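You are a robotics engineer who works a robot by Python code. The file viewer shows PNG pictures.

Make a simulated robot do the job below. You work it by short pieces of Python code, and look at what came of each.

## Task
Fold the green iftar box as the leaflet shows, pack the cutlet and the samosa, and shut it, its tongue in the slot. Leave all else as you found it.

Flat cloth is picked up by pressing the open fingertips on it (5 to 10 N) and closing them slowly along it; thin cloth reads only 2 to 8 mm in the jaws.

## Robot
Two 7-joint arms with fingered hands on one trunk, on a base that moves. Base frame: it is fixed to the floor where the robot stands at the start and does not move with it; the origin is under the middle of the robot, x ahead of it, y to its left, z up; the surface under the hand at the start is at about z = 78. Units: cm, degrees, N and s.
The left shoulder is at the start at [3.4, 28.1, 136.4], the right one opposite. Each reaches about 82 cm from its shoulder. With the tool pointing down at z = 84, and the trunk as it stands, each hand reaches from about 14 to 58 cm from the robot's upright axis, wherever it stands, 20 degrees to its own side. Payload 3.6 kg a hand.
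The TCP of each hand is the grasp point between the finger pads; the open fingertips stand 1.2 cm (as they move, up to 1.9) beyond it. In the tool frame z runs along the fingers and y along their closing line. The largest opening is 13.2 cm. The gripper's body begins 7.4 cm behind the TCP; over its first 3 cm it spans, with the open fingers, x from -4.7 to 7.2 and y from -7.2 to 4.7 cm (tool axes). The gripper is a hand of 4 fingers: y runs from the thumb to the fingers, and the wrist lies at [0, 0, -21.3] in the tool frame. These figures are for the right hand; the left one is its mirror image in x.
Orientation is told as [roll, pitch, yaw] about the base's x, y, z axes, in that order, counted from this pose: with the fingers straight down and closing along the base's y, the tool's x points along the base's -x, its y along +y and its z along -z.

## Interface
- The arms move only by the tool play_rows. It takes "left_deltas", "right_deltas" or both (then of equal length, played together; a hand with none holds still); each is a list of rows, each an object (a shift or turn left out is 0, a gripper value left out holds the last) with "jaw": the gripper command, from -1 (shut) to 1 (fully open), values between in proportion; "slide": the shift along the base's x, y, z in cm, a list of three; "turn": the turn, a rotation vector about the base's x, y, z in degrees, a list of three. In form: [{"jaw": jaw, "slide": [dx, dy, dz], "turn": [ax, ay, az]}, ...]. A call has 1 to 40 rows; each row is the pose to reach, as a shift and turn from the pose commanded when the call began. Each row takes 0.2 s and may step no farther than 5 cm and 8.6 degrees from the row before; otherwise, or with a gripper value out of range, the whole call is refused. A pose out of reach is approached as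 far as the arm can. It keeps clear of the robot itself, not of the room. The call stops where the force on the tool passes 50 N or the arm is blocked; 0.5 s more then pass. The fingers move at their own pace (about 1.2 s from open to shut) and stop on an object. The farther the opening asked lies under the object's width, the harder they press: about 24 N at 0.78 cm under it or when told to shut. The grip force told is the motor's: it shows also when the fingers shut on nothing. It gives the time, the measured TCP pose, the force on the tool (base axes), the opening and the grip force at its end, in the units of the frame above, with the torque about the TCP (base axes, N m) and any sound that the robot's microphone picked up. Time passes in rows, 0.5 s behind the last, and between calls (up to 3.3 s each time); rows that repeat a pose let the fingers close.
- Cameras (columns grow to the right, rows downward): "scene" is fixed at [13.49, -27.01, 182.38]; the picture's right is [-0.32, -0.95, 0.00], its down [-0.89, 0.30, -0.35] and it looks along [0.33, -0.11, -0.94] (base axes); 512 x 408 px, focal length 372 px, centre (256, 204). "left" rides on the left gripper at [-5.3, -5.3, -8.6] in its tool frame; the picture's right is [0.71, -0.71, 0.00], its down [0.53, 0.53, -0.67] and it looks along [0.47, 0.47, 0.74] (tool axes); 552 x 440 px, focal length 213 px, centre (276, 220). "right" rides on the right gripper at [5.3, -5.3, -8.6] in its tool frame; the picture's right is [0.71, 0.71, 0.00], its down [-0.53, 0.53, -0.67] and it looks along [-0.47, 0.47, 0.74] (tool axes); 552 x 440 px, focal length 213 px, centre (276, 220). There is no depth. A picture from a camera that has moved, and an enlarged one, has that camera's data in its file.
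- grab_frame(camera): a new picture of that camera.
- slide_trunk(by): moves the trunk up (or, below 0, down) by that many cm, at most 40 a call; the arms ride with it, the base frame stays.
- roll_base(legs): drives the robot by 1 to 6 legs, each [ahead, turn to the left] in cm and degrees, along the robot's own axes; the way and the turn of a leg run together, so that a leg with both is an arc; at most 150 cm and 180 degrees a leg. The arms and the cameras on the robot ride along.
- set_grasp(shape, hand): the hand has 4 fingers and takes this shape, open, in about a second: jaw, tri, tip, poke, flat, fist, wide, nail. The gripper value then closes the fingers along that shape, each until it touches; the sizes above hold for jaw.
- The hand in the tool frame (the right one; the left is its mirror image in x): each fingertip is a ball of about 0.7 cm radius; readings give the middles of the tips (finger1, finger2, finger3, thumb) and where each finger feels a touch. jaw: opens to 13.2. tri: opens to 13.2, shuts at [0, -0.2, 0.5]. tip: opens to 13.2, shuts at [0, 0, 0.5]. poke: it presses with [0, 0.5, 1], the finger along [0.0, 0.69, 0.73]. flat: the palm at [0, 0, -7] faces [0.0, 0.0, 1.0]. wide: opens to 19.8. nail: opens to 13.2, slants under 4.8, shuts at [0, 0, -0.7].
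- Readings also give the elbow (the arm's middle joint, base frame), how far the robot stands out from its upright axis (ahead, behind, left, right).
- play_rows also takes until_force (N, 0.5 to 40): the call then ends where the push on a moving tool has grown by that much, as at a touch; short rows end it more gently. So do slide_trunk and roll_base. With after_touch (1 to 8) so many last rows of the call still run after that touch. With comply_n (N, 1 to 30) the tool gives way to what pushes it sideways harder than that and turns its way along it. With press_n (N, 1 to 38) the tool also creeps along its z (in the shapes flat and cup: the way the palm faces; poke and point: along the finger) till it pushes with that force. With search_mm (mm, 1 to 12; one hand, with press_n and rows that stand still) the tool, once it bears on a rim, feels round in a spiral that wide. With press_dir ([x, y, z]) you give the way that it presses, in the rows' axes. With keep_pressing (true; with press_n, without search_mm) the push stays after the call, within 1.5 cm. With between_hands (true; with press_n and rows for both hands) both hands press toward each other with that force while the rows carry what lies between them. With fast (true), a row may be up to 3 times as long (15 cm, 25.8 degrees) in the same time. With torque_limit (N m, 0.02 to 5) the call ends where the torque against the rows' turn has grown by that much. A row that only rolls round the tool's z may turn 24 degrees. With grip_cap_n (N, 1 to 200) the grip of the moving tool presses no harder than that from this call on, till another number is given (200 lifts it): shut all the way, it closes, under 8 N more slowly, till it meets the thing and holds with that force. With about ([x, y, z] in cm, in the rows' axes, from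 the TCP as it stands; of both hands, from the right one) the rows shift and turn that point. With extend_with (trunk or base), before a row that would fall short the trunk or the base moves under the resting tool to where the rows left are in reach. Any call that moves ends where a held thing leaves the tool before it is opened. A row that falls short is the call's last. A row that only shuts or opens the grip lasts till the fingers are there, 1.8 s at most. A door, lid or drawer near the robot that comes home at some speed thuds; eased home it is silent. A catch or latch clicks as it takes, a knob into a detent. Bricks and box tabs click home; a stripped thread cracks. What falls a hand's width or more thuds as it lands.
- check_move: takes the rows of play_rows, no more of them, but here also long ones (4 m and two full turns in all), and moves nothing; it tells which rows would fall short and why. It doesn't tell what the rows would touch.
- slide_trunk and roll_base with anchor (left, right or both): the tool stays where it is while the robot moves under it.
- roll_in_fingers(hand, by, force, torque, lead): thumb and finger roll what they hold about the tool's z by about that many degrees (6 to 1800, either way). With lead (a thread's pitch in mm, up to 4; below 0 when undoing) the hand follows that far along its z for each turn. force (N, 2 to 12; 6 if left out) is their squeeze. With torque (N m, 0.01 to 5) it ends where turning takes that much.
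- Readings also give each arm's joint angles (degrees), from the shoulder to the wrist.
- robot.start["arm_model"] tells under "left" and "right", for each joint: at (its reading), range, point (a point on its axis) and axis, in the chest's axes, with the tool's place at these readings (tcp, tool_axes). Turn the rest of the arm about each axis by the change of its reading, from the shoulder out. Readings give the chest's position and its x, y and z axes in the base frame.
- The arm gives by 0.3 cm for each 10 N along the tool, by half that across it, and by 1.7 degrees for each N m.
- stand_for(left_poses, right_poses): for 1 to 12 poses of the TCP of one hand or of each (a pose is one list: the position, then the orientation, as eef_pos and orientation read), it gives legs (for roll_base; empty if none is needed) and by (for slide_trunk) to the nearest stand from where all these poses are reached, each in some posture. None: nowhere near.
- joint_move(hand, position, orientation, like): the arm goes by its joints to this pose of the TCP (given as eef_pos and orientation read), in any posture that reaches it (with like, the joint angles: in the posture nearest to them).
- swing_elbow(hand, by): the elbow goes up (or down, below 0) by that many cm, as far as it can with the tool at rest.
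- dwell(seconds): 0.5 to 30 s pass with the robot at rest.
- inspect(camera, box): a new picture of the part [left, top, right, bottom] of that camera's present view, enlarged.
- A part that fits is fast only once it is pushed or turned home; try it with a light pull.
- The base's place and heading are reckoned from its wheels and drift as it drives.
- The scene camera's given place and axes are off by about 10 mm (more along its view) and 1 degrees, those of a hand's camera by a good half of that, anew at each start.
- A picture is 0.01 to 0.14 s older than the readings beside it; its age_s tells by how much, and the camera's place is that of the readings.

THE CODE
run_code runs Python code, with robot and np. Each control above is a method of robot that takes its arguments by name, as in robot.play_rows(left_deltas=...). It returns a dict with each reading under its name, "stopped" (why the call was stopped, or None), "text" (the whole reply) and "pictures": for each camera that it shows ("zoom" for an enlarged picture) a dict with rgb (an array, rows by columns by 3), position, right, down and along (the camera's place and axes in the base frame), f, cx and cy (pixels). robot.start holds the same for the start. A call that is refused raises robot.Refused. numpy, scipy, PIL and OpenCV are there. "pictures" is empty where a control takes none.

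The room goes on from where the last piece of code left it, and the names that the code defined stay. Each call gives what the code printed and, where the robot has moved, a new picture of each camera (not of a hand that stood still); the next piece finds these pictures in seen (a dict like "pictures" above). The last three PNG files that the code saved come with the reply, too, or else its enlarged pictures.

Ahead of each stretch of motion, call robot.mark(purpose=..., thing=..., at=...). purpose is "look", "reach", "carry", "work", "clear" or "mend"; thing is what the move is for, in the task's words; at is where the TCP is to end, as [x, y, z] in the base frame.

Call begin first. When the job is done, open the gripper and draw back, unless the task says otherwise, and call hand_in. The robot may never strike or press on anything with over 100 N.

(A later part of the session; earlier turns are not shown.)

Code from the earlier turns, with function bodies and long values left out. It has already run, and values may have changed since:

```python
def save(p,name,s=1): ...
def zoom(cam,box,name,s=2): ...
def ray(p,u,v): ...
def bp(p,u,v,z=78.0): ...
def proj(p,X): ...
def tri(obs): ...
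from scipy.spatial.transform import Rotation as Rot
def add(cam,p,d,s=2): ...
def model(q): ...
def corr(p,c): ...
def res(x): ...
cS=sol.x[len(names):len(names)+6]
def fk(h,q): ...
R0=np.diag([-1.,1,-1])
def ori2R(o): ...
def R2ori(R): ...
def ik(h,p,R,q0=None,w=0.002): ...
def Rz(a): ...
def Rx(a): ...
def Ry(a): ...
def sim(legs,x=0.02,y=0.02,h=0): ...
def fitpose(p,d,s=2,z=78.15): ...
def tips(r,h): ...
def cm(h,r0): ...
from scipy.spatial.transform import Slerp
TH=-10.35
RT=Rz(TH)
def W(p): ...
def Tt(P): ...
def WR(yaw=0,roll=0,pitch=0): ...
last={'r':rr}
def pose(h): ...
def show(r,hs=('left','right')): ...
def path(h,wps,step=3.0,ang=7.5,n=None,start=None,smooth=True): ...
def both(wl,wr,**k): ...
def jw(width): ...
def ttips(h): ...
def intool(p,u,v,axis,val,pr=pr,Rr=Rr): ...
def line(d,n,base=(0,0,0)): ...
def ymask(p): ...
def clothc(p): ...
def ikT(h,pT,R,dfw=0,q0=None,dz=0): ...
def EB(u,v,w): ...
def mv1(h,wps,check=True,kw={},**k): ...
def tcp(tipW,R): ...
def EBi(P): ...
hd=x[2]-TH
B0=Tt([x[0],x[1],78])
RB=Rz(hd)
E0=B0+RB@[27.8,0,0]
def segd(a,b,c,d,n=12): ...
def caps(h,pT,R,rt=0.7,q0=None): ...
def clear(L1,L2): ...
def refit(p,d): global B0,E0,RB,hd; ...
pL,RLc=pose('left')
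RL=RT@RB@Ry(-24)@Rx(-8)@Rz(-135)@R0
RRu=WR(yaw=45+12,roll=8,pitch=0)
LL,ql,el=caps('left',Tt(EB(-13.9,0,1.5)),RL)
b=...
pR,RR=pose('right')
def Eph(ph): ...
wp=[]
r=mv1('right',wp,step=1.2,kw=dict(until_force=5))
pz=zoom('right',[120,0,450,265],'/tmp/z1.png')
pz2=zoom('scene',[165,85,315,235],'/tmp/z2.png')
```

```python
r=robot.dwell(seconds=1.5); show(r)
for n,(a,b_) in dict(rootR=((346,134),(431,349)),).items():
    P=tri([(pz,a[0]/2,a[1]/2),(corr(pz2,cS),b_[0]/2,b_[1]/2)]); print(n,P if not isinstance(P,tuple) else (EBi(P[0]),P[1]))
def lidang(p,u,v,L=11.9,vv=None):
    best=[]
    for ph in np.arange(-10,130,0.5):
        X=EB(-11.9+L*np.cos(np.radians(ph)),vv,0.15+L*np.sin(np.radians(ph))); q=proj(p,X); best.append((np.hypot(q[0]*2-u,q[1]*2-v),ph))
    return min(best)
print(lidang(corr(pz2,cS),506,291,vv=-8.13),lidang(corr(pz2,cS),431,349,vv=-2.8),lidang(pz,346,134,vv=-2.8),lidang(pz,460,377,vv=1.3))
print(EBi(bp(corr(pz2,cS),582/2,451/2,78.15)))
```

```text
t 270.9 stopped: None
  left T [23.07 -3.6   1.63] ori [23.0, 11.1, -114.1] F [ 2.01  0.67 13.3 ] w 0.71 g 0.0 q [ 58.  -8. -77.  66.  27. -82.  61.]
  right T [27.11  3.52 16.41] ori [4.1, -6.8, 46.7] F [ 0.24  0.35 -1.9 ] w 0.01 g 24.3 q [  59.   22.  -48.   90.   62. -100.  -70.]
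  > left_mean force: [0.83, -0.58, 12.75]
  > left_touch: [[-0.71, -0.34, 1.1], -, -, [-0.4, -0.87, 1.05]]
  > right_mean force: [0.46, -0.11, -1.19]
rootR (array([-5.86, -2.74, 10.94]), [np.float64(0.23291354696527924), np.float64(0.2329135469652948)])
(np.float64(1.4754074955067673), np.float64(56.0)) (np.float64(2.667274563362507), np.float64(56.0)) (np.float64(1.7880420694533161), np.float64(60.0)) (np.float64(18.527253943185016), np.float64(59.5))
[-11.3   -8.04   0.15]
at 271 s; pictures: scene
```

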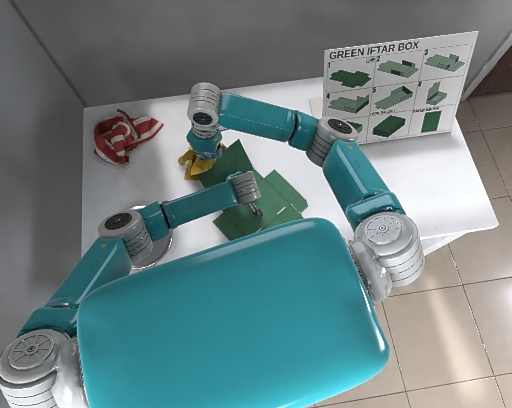

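```python
robot.mark(purpose='mend',thing='go round behind the tongue',at=[float(x) for x in EB(-2.5,5.5,13.5)])
r=mv1('right',[(EB(-2.5,5.5,13.5),RRu,None)],step=1.2); show(r,['left'])
pz=zoom('right',[120,0,450,265],'/tmp/z1.png')
pz2=zoom('scene',[165,85,315,235],'/tmp/z2.png')
```

```text
t 272.4 stopped: None
  right T [29.35  6.95 13.57] ori [4.6, -6.6, 46.1] F [ 0.13 -0.18  0.2 ] w 0.01 g 23.8 q [ 62.  16. -50.  76.  60. -94. -75.]
  > left_touch: [-, -, -, [-0.44, -0.97, 1.15]]
  > right joints allow a turn about the tool's z of: [180.0, -100.0]
t 272.4 stopped: None
  left T [22.99 -3.61  1.72] ori [23.0, 11.0, -114.2] F [-0.91 -0.57 14.2 ] w 0.49 g 0.0 q [ 58.  -8. -77.  67.  28. -82.  61.]
  > left_touch: [-, -, -, [-0.44, -0.97, 1.15]]
  > right joints allow a turn about the tool's z of: [180.0, -100.0]
at 272 s; pictures: scene, right, z1.png, z2.png
```

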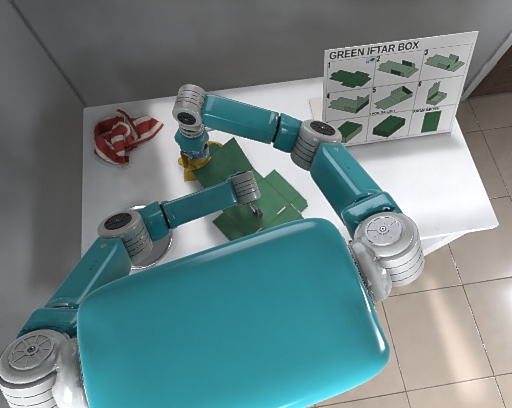

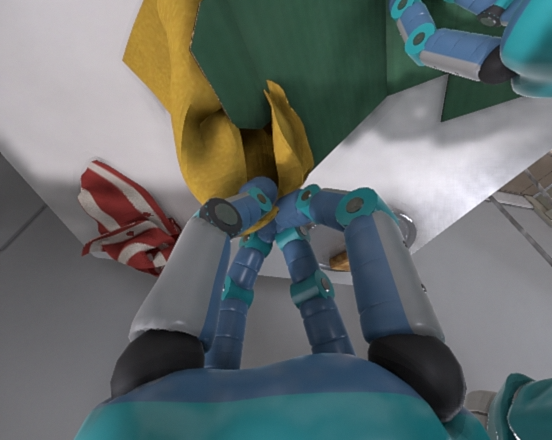

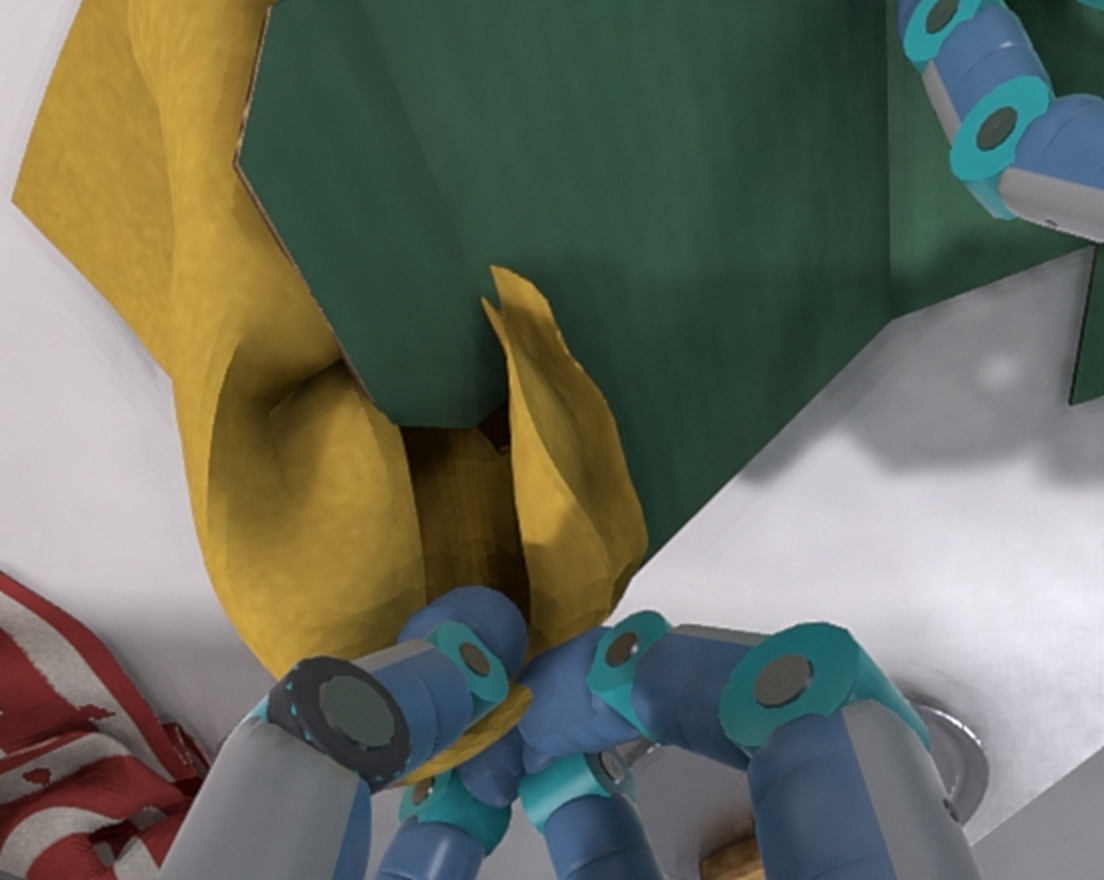

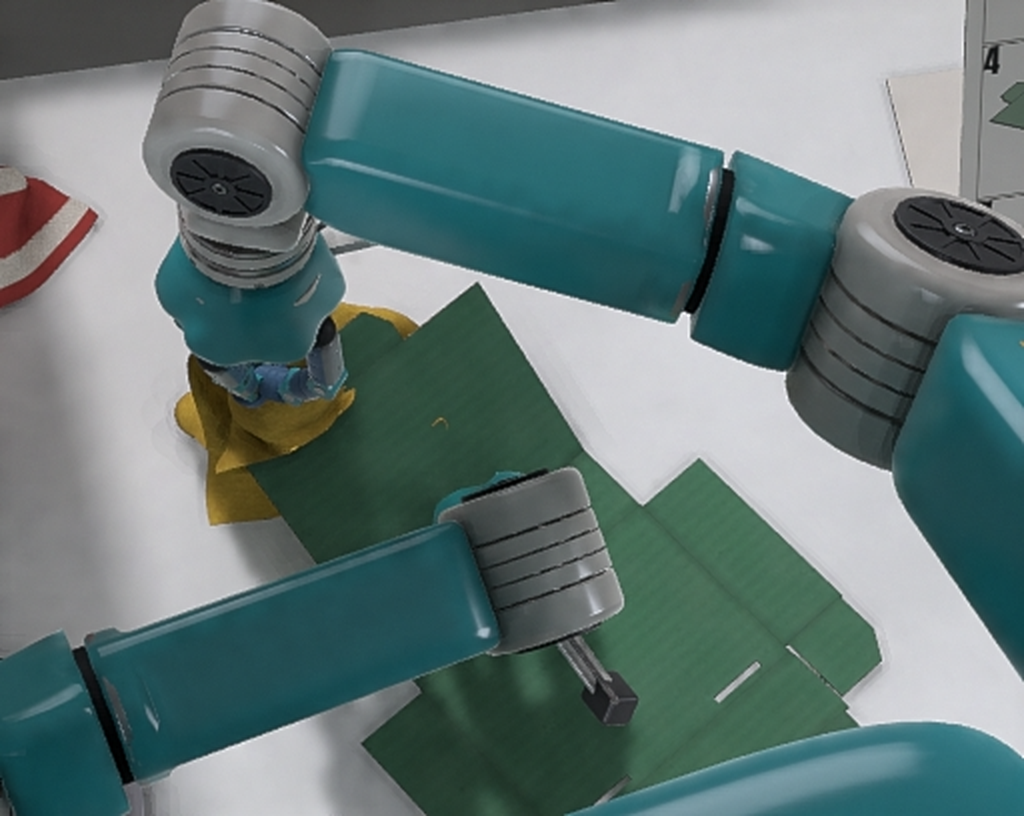

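```python
def lidang(p,u,v,L=12.0,vv=None,h0=-11.5):
    best=[]
    for ph in np.arange(-10,130,0.5):
        X=EB(h0+L*np.cos(np.radians(ph)),vv,0.15+L*np.sin(np.radians(ph))); q=proj(p,X); best.append((round(np.hypot(q[0]*2-u,q[1]*2-v),1),ph))
    return min(best)
sc=corr(pz2,cS)
print(lidang(sc,477,282,vv=-8.13),lidang(sc,404,341,vv=-2.8),lidang(pz,482,297,vv=1.3),lidang(pz,237,161,L=14.6,vv=-1.85),lidang(pz,386,424,L=14.6,vv=1.85))
for n,a,b_ in (('tipR',(237,161),(362,312)),('cusp',(482,297),(355,392))):
    P=tri([(pz,a[0]/2,a[1]/2),(sc,b_[0]/2,b_[1]/2)]); print(n,EBi(P[0]),P[1])
print([EBi(p).round(2) for p in tips(last['r'],'right')])
pa=zoom('scene',[205,125,265,175],'/tmp/z1.png')
r=robot.grab_frame(camera='left'); save(r['pictures']['left'],'/tmp/l.png',2)
```

```text
(np.float64(3.0), np.float64(44.0)) (np.float64(3.7), np.float64(45.0)) (np.float64(23.3), np.float64(48.5)) (np.float64(6.1), np.float64(50.5)) (np.float64(30.9), np.float64(48.0))
tipR [-1.49 -1.65 10.4 ] [np.float64(0.2861783905326836), np.float64(0.2861783905326723)]
cusp [-3.51  1.22  8.24] [np.float64(0.04143511299001278), np.float64(0.041435112990016586)]
[array([-3.04,  5.38, 13.74]), array([-2.43,  5.74, 12.74]), array([-2.04,  5.75, 13.25]), array([-1.91,  4.69, 12.59])]
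at 272 s; pictures: z1.png, l.png
```

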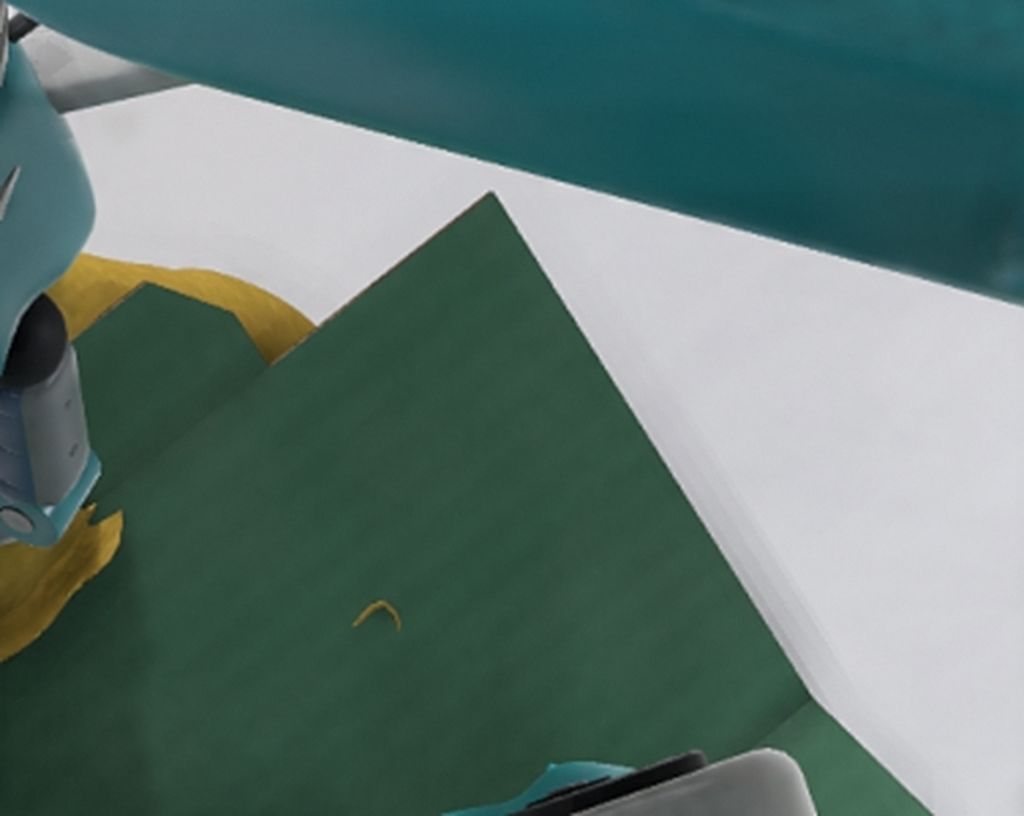

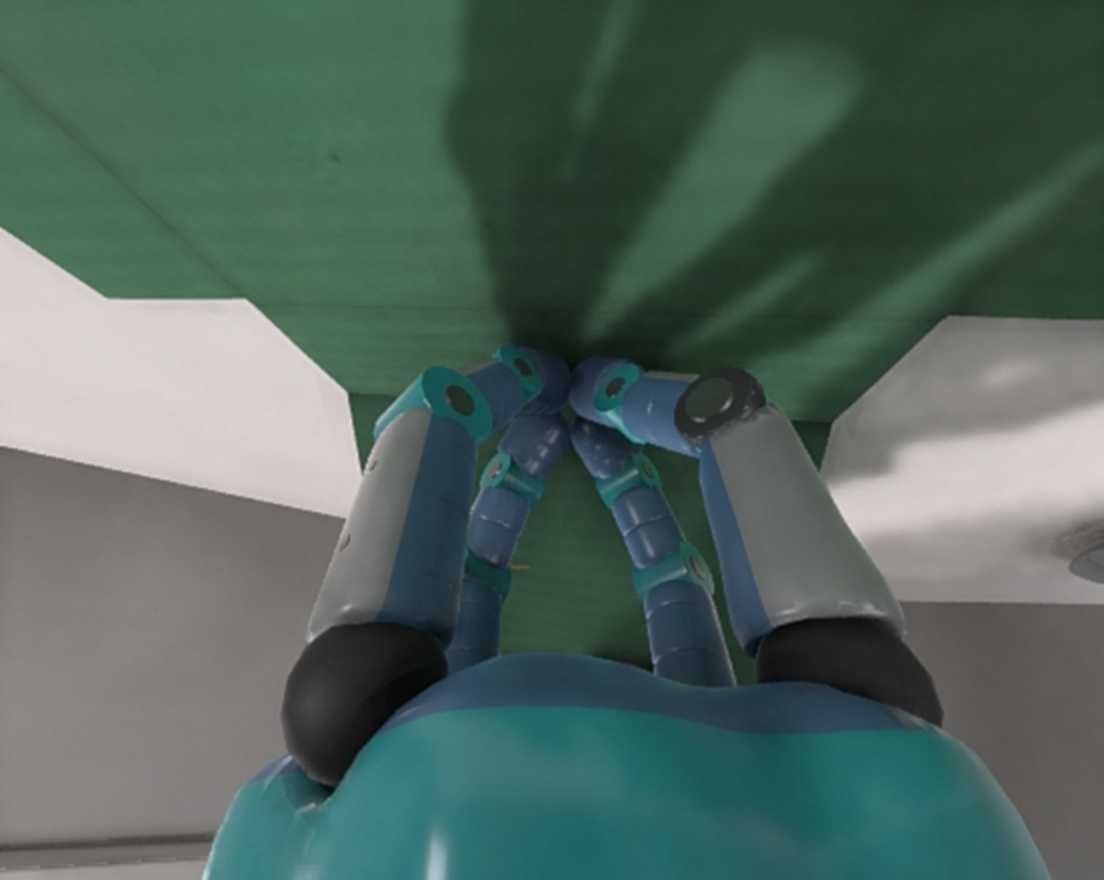

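```python
pR,RR=pose('right')
def toolhit(p,u,v,ax,val):
    o=RR.T@(np.array(p['position'])-pR); d=np.array(p['along'])+(u/2-p['cx'])/p['f']*np.array(p['right'])+(v/2-p['cy'])/p['f']*np.array(p['down']); d=RR.T@d
    return (o+d*(val-o[ax])/d[ax]).round(2)
for y in (-0.8,-1.0):
    print('f1 DIP',toolhit(pz,620,650,1,y),'PIP',toolhit(pz,783,678,1,y))
    print('th DIP',toolhit(pz,476,659,0,-y),'PIP',toolhit(pz,343,708,0,-y))
print(last['r']['right_fingertips'])
pf=robot.grab_frame(camera='right')['pictures']['right']
print('f1 base',toolhit(pf,385*2,365*2,1,0),'th base',toolhit(pf,167*2,365*2,0,0))
```

```text
f1 DIP [ 2.66 -0.8  -1.33] PIP [ 4.3  -0.8  -3.39]
th DIP [ 0.8  -1.56 -0.45] PIP [ 0.8  -3.24 -2.93]
f1 DIP [ 2.78 -1.   -1.65] PIP [ 4.34 -1.   -3.62]
th DIP [ 1.   -1.72 -0.8 ] PIP [ 1.   -3.33 -3.17]
[[0.63, 0.06, -0.24], [0.04, 0.07, 0.84], [-0.38, -0.03, 0.36], [-0.01, -1.11, 0.9]]
f1 base [ 3.34  0.   -7.2 ] th base [ 0.   -3.12 -7.16]
at 272 s; pictures: none, as the robot has not moved
```

```python
def LR_(yaw=0,roll=0,pitch=0): return RT@RB@Ry(pitch)@Rx(roll)@Rz(yaw)@R0
RF=LR_(90,38,0)
pR,RR=pose('right')
sl=Slerp([0,1],Rot.from_matrix([RR,RF]))
def arcp(a,rad,v): return EB(-11.5+rad*np.cos(np.radians(a)),v,0.15+rad*np.sin(np.radians(a))+0.3)
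wp=[(arcp(45,16.2,5.3),sl(0.5).as_matrix(),None),(arcp(34,16.2,5.2),sl(0.9).as_matrix(),None),(arcp(25,16.1,5.2),RF,None)]
LL,_,_=caps('left',Tt(pose('left')[0]),pose('left')[1])
for w_ in wp:
    L2,q,er=caps('right',Tt(w_[0]),w_[1]); print(clear(LL,L2),round(er,2),q.round())
robot.mark(purpose='mend',thing='go round behind the tongue',at=[float(x) for x in wp[-1][0]])
r=mv1('right',wp,step=1.5,ang=7); show(r,['left'])
print([EBi(p).round(2) for p in tips(last['r'],'right')])
pz=zoom('right',[120,0,450,265],'/tmp/z1.png')
pz2=zoom('scene',[165,85,315,235],'/tmp/z2.png')
```

```text
(np.float64(7.09), 'wrist', 'fore') 0.0 [  58.   17.  -45.   68.   70.  -82. -120.]
(np.float64(6.16), 'wrist', 'fore') 0.0 [  61.    9.  -37.   42.   78.  -82. -167.]
(np.float64(6.78), 'wrist', 'fore') 2.11 [  63.   12.  -50.   41.   90.  -74. -172.]
right hand would fall short: row 11 (row 11: joint 7 at its end (1 is at the shoulder); short by 1.8 cm and 5.0 degrees; the last pose is in reach with the trunk moved by -5.0 cm; with extend_with the robot looks for a place from which the rows are in reach)
right fingertips at the last pose, as now bent (base frame): [[72.2, -25.6, 85.1], [71.7, -24.5, 84.6], [71.7, -24.4, 85.2], [72.7, -24.0, 84.5]]
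Traceback (most recent call last):
  File "code97", line 11, in <module>
    r=mv1('right',wp,step=1.5,ang=7); show(r,['left'])
  File "code51", line 10, in mv1
    if 'every row' not in c['text']: print(c['text']);raise RuntimeError('out of reach')
                                                      ^^^^^^^^^^^^^^^^^^^^^^^^^^^^^^^^^^
RuntimeError: out of reach
at 272 s; pictures: scene
```

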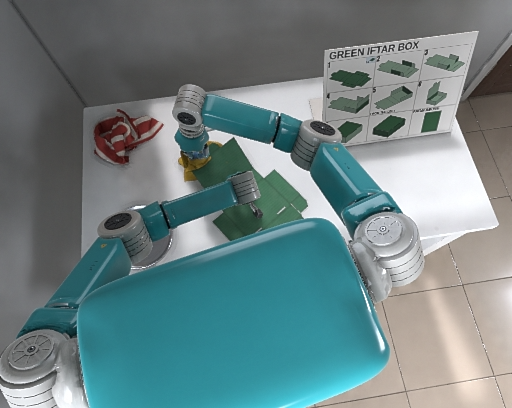

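```python
for yaw,roll,pit in ((80,38,0),(78,38,-5),(72,38,-5),(85,38,-5)):
    RF=LR_(yaw,roll,pit); sl=Slerp([0,1],Rot.from_matrix([RR,RF]))
    wp=[(arcp(45,16.2,5.3),sl(0.5).as_matrix(),None),(arcp(34,16.2,5.2),sl(0.9).as_matrix(),None),(arcp(25,16.1,5.2),RF,None),(arcp(15,16.1,5.2),RF,None),(arcp(15,13.8,5.2),RF,None),(arcp(38,13.8,5.2),RF,None),(EB(-3,5.5,9.8),RF,None),(EB(-3,9,9.8),RF,None)]
    rows=path('right',wp,step=1.5,ang=7)
    print(yaw,roll,pit,len(rows),robot.check_move(right_deltas=rows)['text'].split('\n')[0][:200])
    print('  ',{n:(RB.T@RT.T@RF@np.array(x)).round(1) for n,x in dict(f1tip=(0.63,0,-0.24),f1DIP=(2.7,0,-1.5),f1PIP=(4.3,0,-3.5),f2tip=(0,0.07,0.84),f2DIP=(0,1.6,-0.7),f2PIP=(0,3.4,-3.1),cam=(5.3,-5.3,-8.6)).items()})
```

```text
80 38 0 21 right hand would fall short: row 10, 11, 12, 13, 14 (row 10: joint 7 at its end (1 is at the shoulder); short by 1.0 cm and 2.0 degrees; another posture of the arm reaches the last pose; with extend_w
   {'f1tip': array([-0.1, -0.6, -0.2]), 'f1DIP': array([-0.5, -3. , -0.5]), 'f1PIP': array([-0.7, -5.5,  0.2]), 'f2tip': array([-0.1,  0.5, -0.7]), 'f2DIP': array([-1.6, -0.2,  0.7]), 'f2PIP': array([-3.3, -1.4,  2.8]), 'cam': array([  4.3, -10.1,   3. ])}
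78 38 -5 21 right hand would fall short: row 11, 12, 13 (row 11: joint 7 at its end (1 is at the shoulder); short by 1.8 cm and 1.0 degrees; another posture of the arm reaches the last pose; with extend_with the 
   {'f1tip': array([-0.1, -0.6, -0.2]), 'f1DIP': array([-0.5, -3. , -0.5]), 'f1PIP': array([-0.9, -5.5,  0.1]), 'f2tip': array([-0. ,  0.5, -0.7]), 'f2DIP': array([-1.6, -0.2,  0.6]), 'f2PIP': array([-3.6, -1.4,  2.6]), 'cam': array([  3.8, -10.2,   3.3])}
72 38 -5 21 right hand would fall short: row 11, 12 (row 11: joint 7 at its end (1 is at the shoulder); short by 1.4 cm and 0.0 degrees; another posture of the arm reaches the last pose; with extend_with the robo
   {'f1tip': array([-0.2, -0.6, -0.2]), 'f1DIP': array([-0.8, -2.9, -0.5]), 'f1PIP': array([-1.3, -5.4,  0.1]), 'f2tip': array([-0. ,  0.5, -0.7]), 'f2DIP': array([-1.6, -0. ,  0.7]), 'f2PIP': array([-3.5, -1.1,  2.8]), 'cam': array([  3.2, -10.6,   3. ])}
85 38 -5 22 right hand would fall short: row 11, 12, 13, 14, 15 (row 11: joint 7 at its end (1 is at the shoulder); short by 1.3 cm and 3.0 degrees; another posture of the arm reaches the last pose; with extend_w
   {'f1tip': array([-0. , -0.6, -0.2]), 'f1DIP': array([-0.2, -3. , -0.5]), 'f1PIP': array([-0.4, -5.5,  0.1]), 'f2tip': array([-0. ,  0.5, -0.7]), 'f2DIP': array([-1.6, -0.3,  0.5]), 'f2PIP': array([-3.6, -1.7,  2.3]), 'cam': array([ 4.5, -9.8,  3.6])}
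at 272 s; pictures: scene
```

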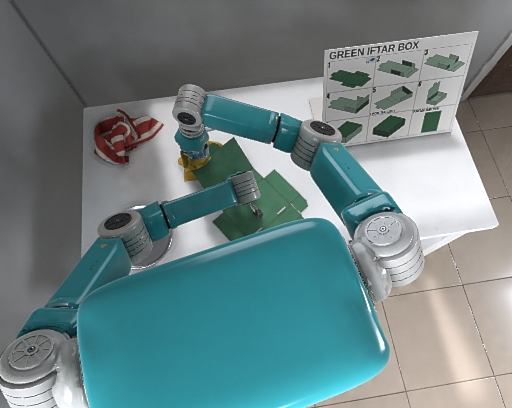

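```python
RF=LR_(76,38,-5); sl=Slerp([0,1],Rot.from_matrix([RR,RF]))
wp=[(arcp(46,16.2,5.3),sl(0.5).as_matrix(),None),(arcp(36,16.2,5.2),sl(0.88).as_matrix(),None),(arcp(29,16.2,5.2),RF,None)]
robot.mark(purpose='mend',thing='go round behind the tongue',at=[float(x) for x in wp[-1][0]])
r=mv1('right',wp,step=1.5,ang=7); show(r,['left'])
print([EBi(p).round(2) for p in tips(last['r'],'right')])
pz=zoom('right',[120,0,450,265],'/tmp/z1.png')
pz2=zoom('scene',[165,85,315,235],'/tmp/z2.png')
```

```text
t 274.8 stopped: None
  right T [33.7   9.34  8.34] ori [4.9, -38.4, 99.8] F [-2.3  -4.08 -2.1 ] w 0.01 g 24.0 q [  62.    9.  -40.   37.   84.  -78. -168.]
  > left_touch: [[-0.68, -0.44, 0.87], -, -, [-0.38, -0.84, 1.22]]
  > right joints allow a turn about the tool's z of: [340.0, 0.0]
t 274.8 stopped: None
  left T [23.06 -3.45  1.56] ori [22.9, 11.1, -114.0] F [ 1.26  1.45 13.6 ] w 0.4 g 0.1 q [ 58.  -8. -77.  67.  27. -82.  61.]
  > left_touch: [[-0.68, -0.44, 0.87], -, -, [-0.38, -0.84, 1.22]]
  > right joints allow a turn about the tool's z of: [340.0, 0.0]
[array([2.33, 4.54, 8.14]), array([2.35, 5.66, 7.73]), array([2.64, 5.67, 8.29]), array([3.67, 5.53, 7.57])]
at 275 s; pictures: scene, right, z1.png, z2.png
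```

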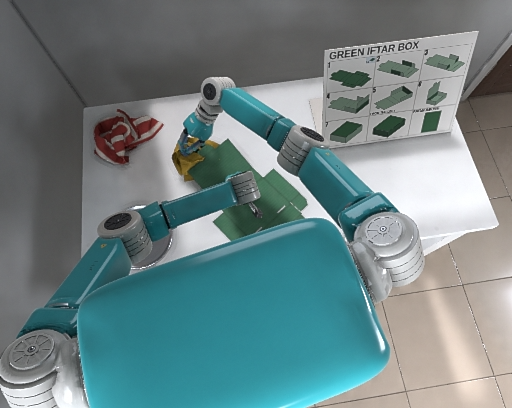

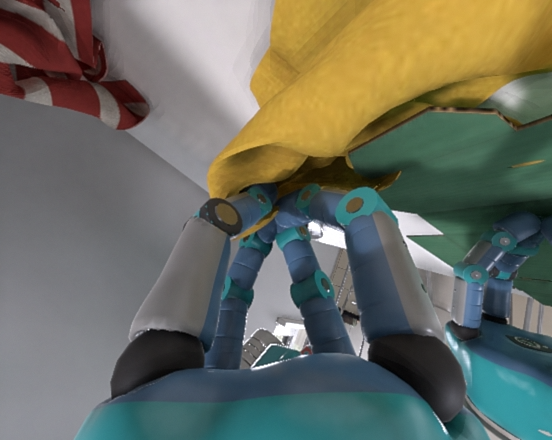

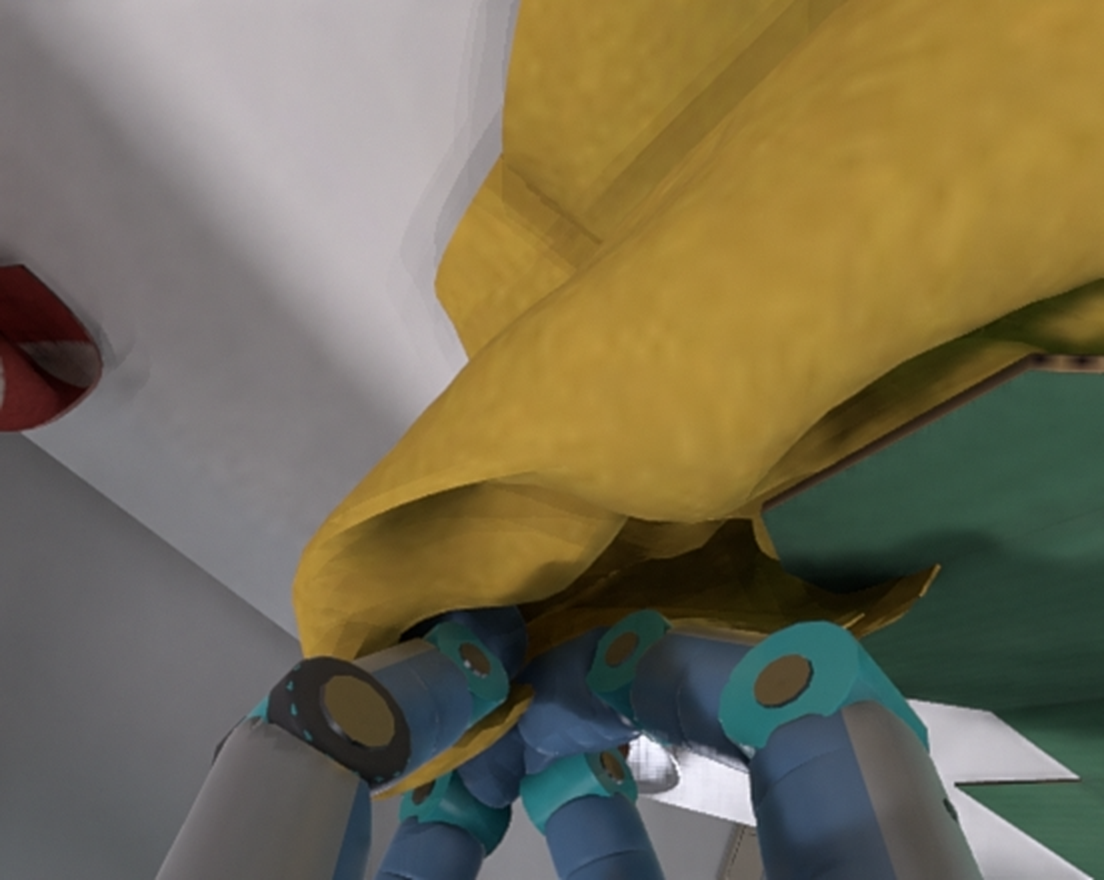

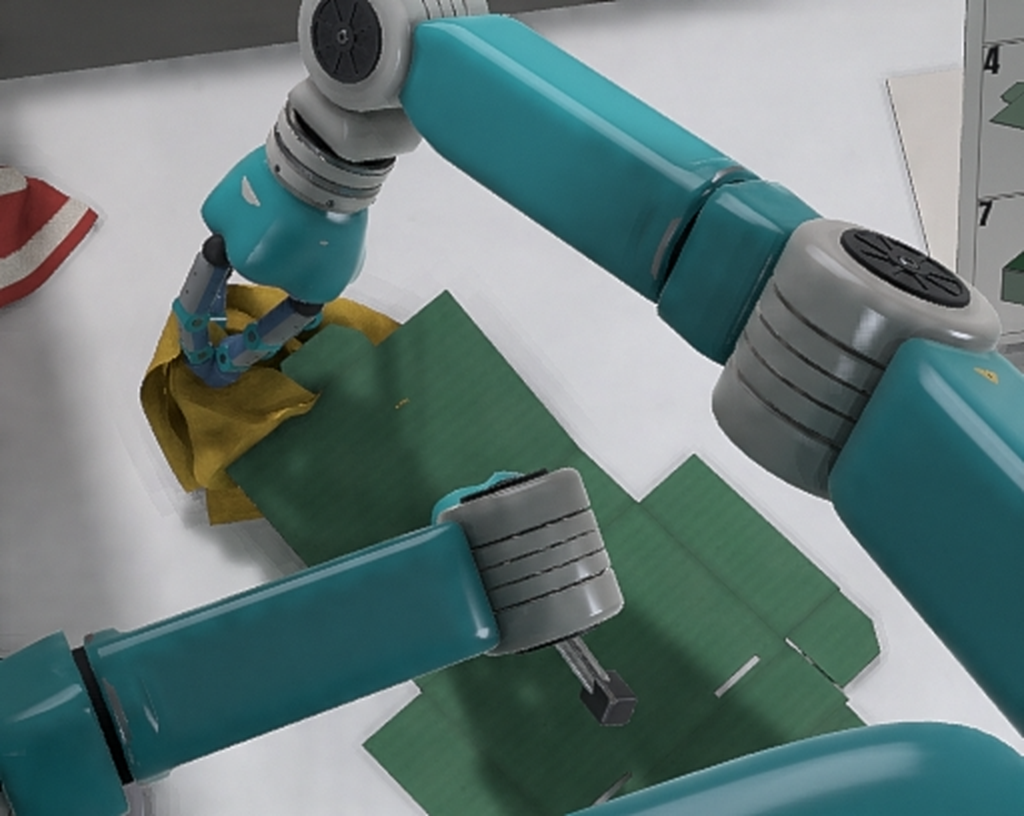

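```python
refit(pz2,dict(notchR=(787,639),slotR_bi=(715,691),slotR_bo=(756,656),sideL_back=(362,745),backL=(421,691),backR=(639,501),sideR_front=(838,588),sideR_back=(694,454)))
sc=corr(pz2,cS)
print(lidang(sc,446,289,vv=-8.13),lidang(sc,377,346,vv=-2.8),lidang(sc,227,469,vv=8.13))
for n,a,b_ in (('tipR',(1035,356),(329,324)),('tipL',(761,512),(280,364)),('cusp',(938,566),(318,396))):
    P=tri([(pz,a[0]/2,a[1]/2),(sc,b_[0]/2,b_[1]/2)]); print(n,EBi(P[0]),P[1])
FP=dict(f1tip=(0.63,0,-0.24),f1DIP=(2.7,0,-1.5),f1PIP=(4.3,0,-3.5),f2tip=(0,0.07,0.84),f2DIP=(0,1.6,-0.7),f2PIP=(0,3.4,-3.1),cam=(5.3,-5.3,-8.6),tcp=(0,0,0))
def fpts():
    p,R=pose('right'); return {n:EBi(p+R@np.array(x)).round(1) for n,x in FP.items()}
print(fpts())
pa=zoom('right',[300,60,552,260],'/tmp/z1.png')
pb=zoom('scene',[180,115,250,171],'/tmp/z2.png')
```

```text
origin [ 11.61 -11.9    0.  ] heading 35.0 scale 1.0 err 0.1 E0 [34.39  4.04  0.  ]
(np.float64(2.8), np.float64(22.0)) (np.float64(3.9), np.float64(22.5)) (np.float64(4.2), np.float64(18.5))
tipR [ 1.96 -1.9   5.11] [np.float64(0.21539140513646662), np.float64(0.21539140513646635)]
tipL [1.87 1.73 5.05] [np.float64(0.2568813557993497), np.float64(0.2568813557993498)]
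cusp [-0.79  1.26  4.4 ] [np.float64(0.3269495922344106), np.float64(0.3269495922344099)]
{'f1tip': array([2.3, 4.1, 8.1]), 'f1DIP': array([1.8, 1.8, 7.8]), 'f1PIP': array([ 1.3, -0.7,  8.4]), 'f2tip': array([2.5, 5.3, 7.7]), 'f2DIP': array([0.9, 4.6, 9. ]), 'f2PIP': array([-1.1,  3.5, 11. ]), 'cam': array([ 5.9, -5.7, 11.4]), 'tcp': array([2.5, 4.7, 8.3])}
at 275 s; pictures: z1.png, z2.png
```

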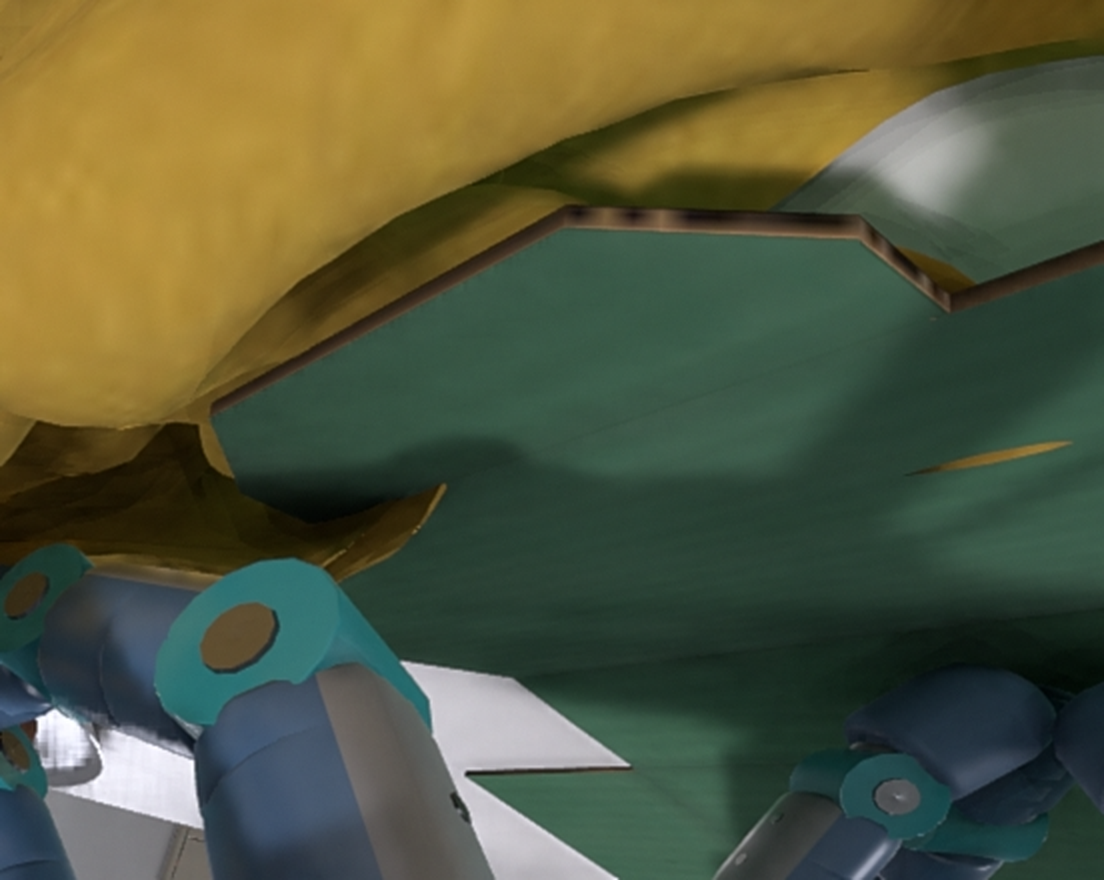

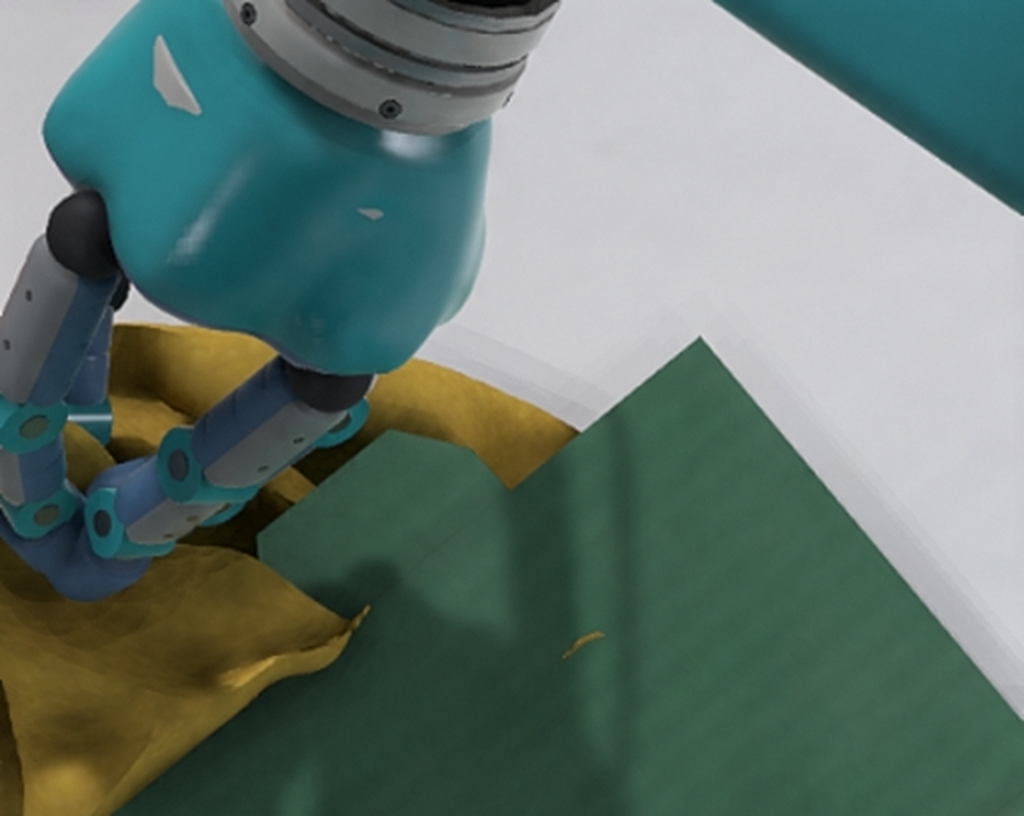

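```python
robot.mark(purpose='mend',thing='go round behind the tongue',at=[float(x) for x in EB(2.9,2.6,7.3)])
r=mv1('right',[(EB(2.9,2.6,7.3),RF,None)],step=0.9,ang=7); show(r,['left'])
print(fpts())
pz=zoom('right',[200,20,552,300],'/tmp/z1.png')
pz2=zoom('scene',[165,85,315,235],'/tmp/z2.png')
```

```text
t 276.1 stopped: None
  right T [35.04  7.65  7.18] ori [4.5, -37.9, 99.2] F [-3.66 -2.8  -1.7 ] w 0.01 g 24.1 q [  64.    9.  -44.   30.   89.  -76. -173.]
  > left_touch: [[-0.77, -0.4, 1.23], -, -, [-0.38, -0.95, 1.1]]
  > right joints allow a turn about the tool's z of: [340.0, 0.0]
t 276.1 stopped: None
  left T [23.04 -3.48  1.58] ori [23.1, 11.2, -114.0] F [ 3.64  2.9  14.  ] w 0.66 g 0.0 q [ 58.  -8. -77.  66.  27. -82.  61.]
  > left_touch: [[-0.77, -0.4, 1.23], -, -, [-0.38, -0.95, 1.1]]
  > right joints allow a turn about the tool's z of: [340.0, 0.0]
{'f1tip': array([2.5, 2. , 7. ]), 'f1DIP': array([ 1.9, -0.4,  6.7]), 'f1PIP': array([ 1.4, -2.8,  7.3]), 'f2tip': array([2.6, 3.1, 6.5]), 'f2DIP': array([1. , 2.5, 7.8]), 'f2PIP': array([-1. ,  1.4,  9.8]), 'cam': array([ 5.9, -7.9, 10.4]), 'tcp': array([2.6, 2.6, 7.2])}
at 277 s; pictures: scene, right, z1.png, z2.png
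```

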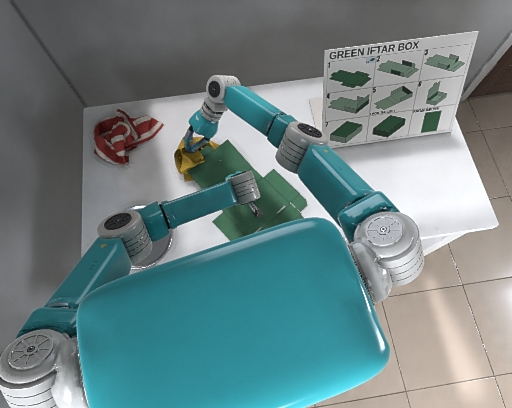

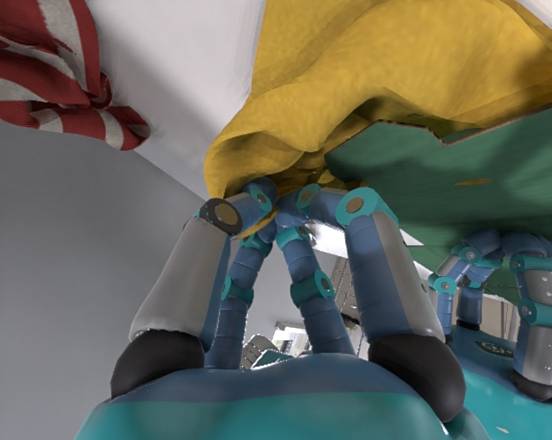

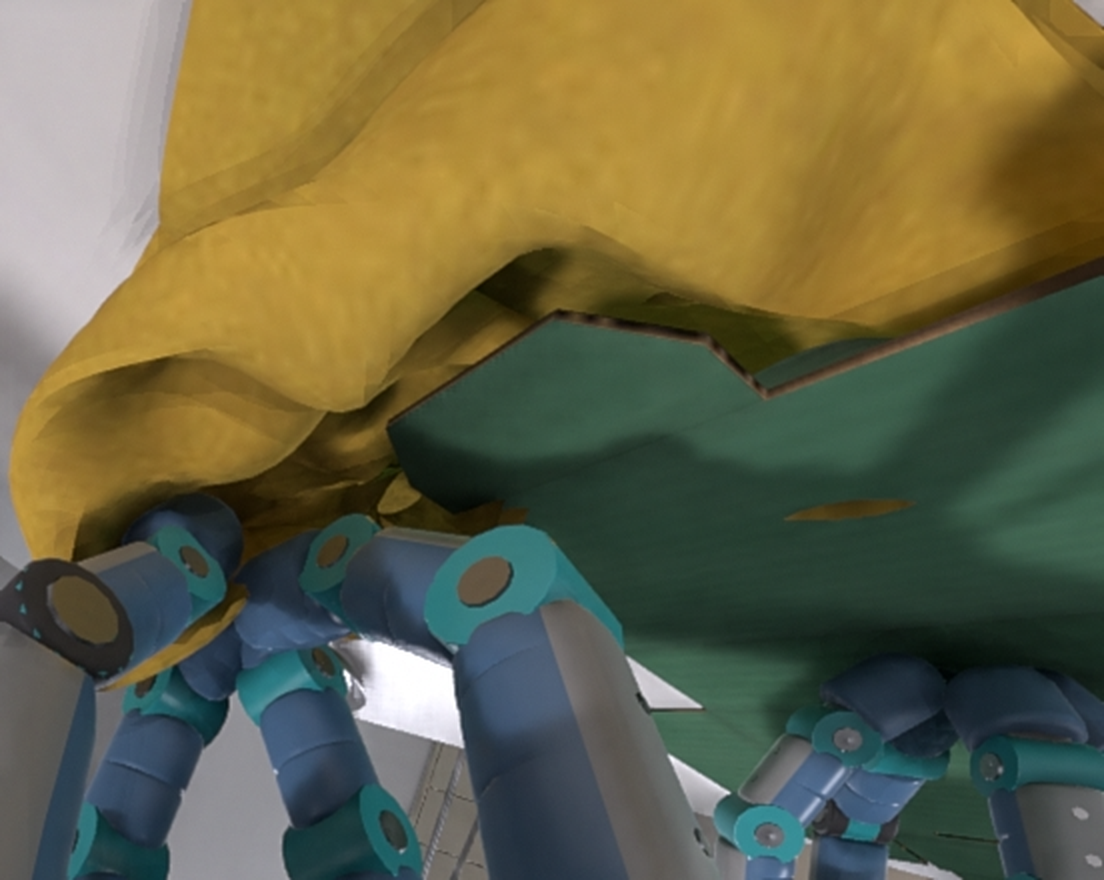

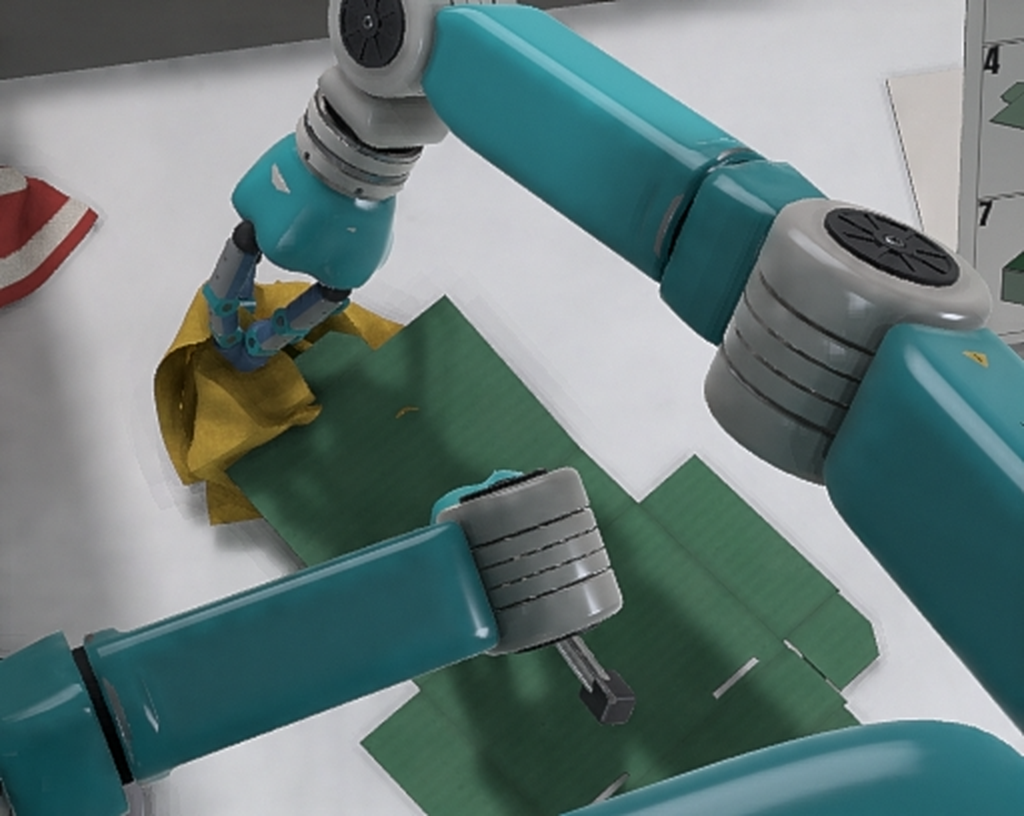

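```python
print(last['r']['text'])
pb=zoom('scene',[180,118,250,174],'/tmp/z2.png')
pa=zoom('right',[190,100,400,270],'/tmp/z1.png')
pc=zoom('left',[380,180,552,320],'/tmp/z3.png')
sc=corr(pz2,cS)
print(lidang(sc,444,295,vv=-8.13),lidang(sc,376,350,vv=-2.8),lidang(sc,226,471,vv=8.13))
```

```text
clock: 276.1
left_eef_pos: [58.64, -35.74, 79.58]
left_orientation: [23.1, 11.2, -114.0]
left_wrist_force: [4.1, 2.2, 14.0]
left_still pressing with: 14
left_moment: [0.05, -0.05, -0.01]
left_width: 0.66
left_gripper_force: 0.0
left_shape: jaw
left_fingertips: [[-0.98, -0.11, 0.51], [-0.04, 1.02, 0.39], [0.95, -0.06, 0.66], [0.02, -0.78, 0.38]]
left_touch: [[-0.77, -0.4, 1.23], -, -, [-0.38, -0.95, 1.1]]
left_joint angles: [57.9, -8.3, -77.0, 66.4, 27.2, -82.0, 61.4]
left_elbow: [44.1, -7.68, 103.86]
right_eef_pos: [72.45, -26.94, 85.18]
right_orientation: [4.5, -37.9, 99.2]
right_wrist_force: [-4.1, -2.1, -1.7]
right_moment: [-0.03, 0.11, -0.01]
right_width: 0.01
right_gripper_force: 24.1
right_shape: jaw
right_fingertips: [[0.63, 0.06, -0.24], [0.03, 0.22, 0.77], [-0.38, -0.03, 0.36], [-0.01, -1.11, 0.9]]
right_joint angles: [63.9, 9.4, -43.9, 30.2, 89.3, -75.9, -172.7]
right_elbow: [49.94, -50.13, 108.85]
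right joints allow a turn about the tool's z of: [340.0, 0.0]
trunk travel left (down, up): [-48.7, 18.8]
robot x, y, heading: [17.53, -24.8, 0.3]
stands out: [65.2, 26.0, 35.7, 34.5]
chest position: [17.92, -24.88, 121.19]
chest axes: [[0.9999, 0.0081, -0.0122], [-0.0081, 1.0, -0.0002], [0.0122, 0.0003, 0.9999]]
(np.float64(3.7), np.float64(15.5)) (np.float64(4.9), np.float64(17.5)) (np.float64(3.4), np.float64(15.5))
at 277 s; pictures: z2.png, z1.png, z3.png
```

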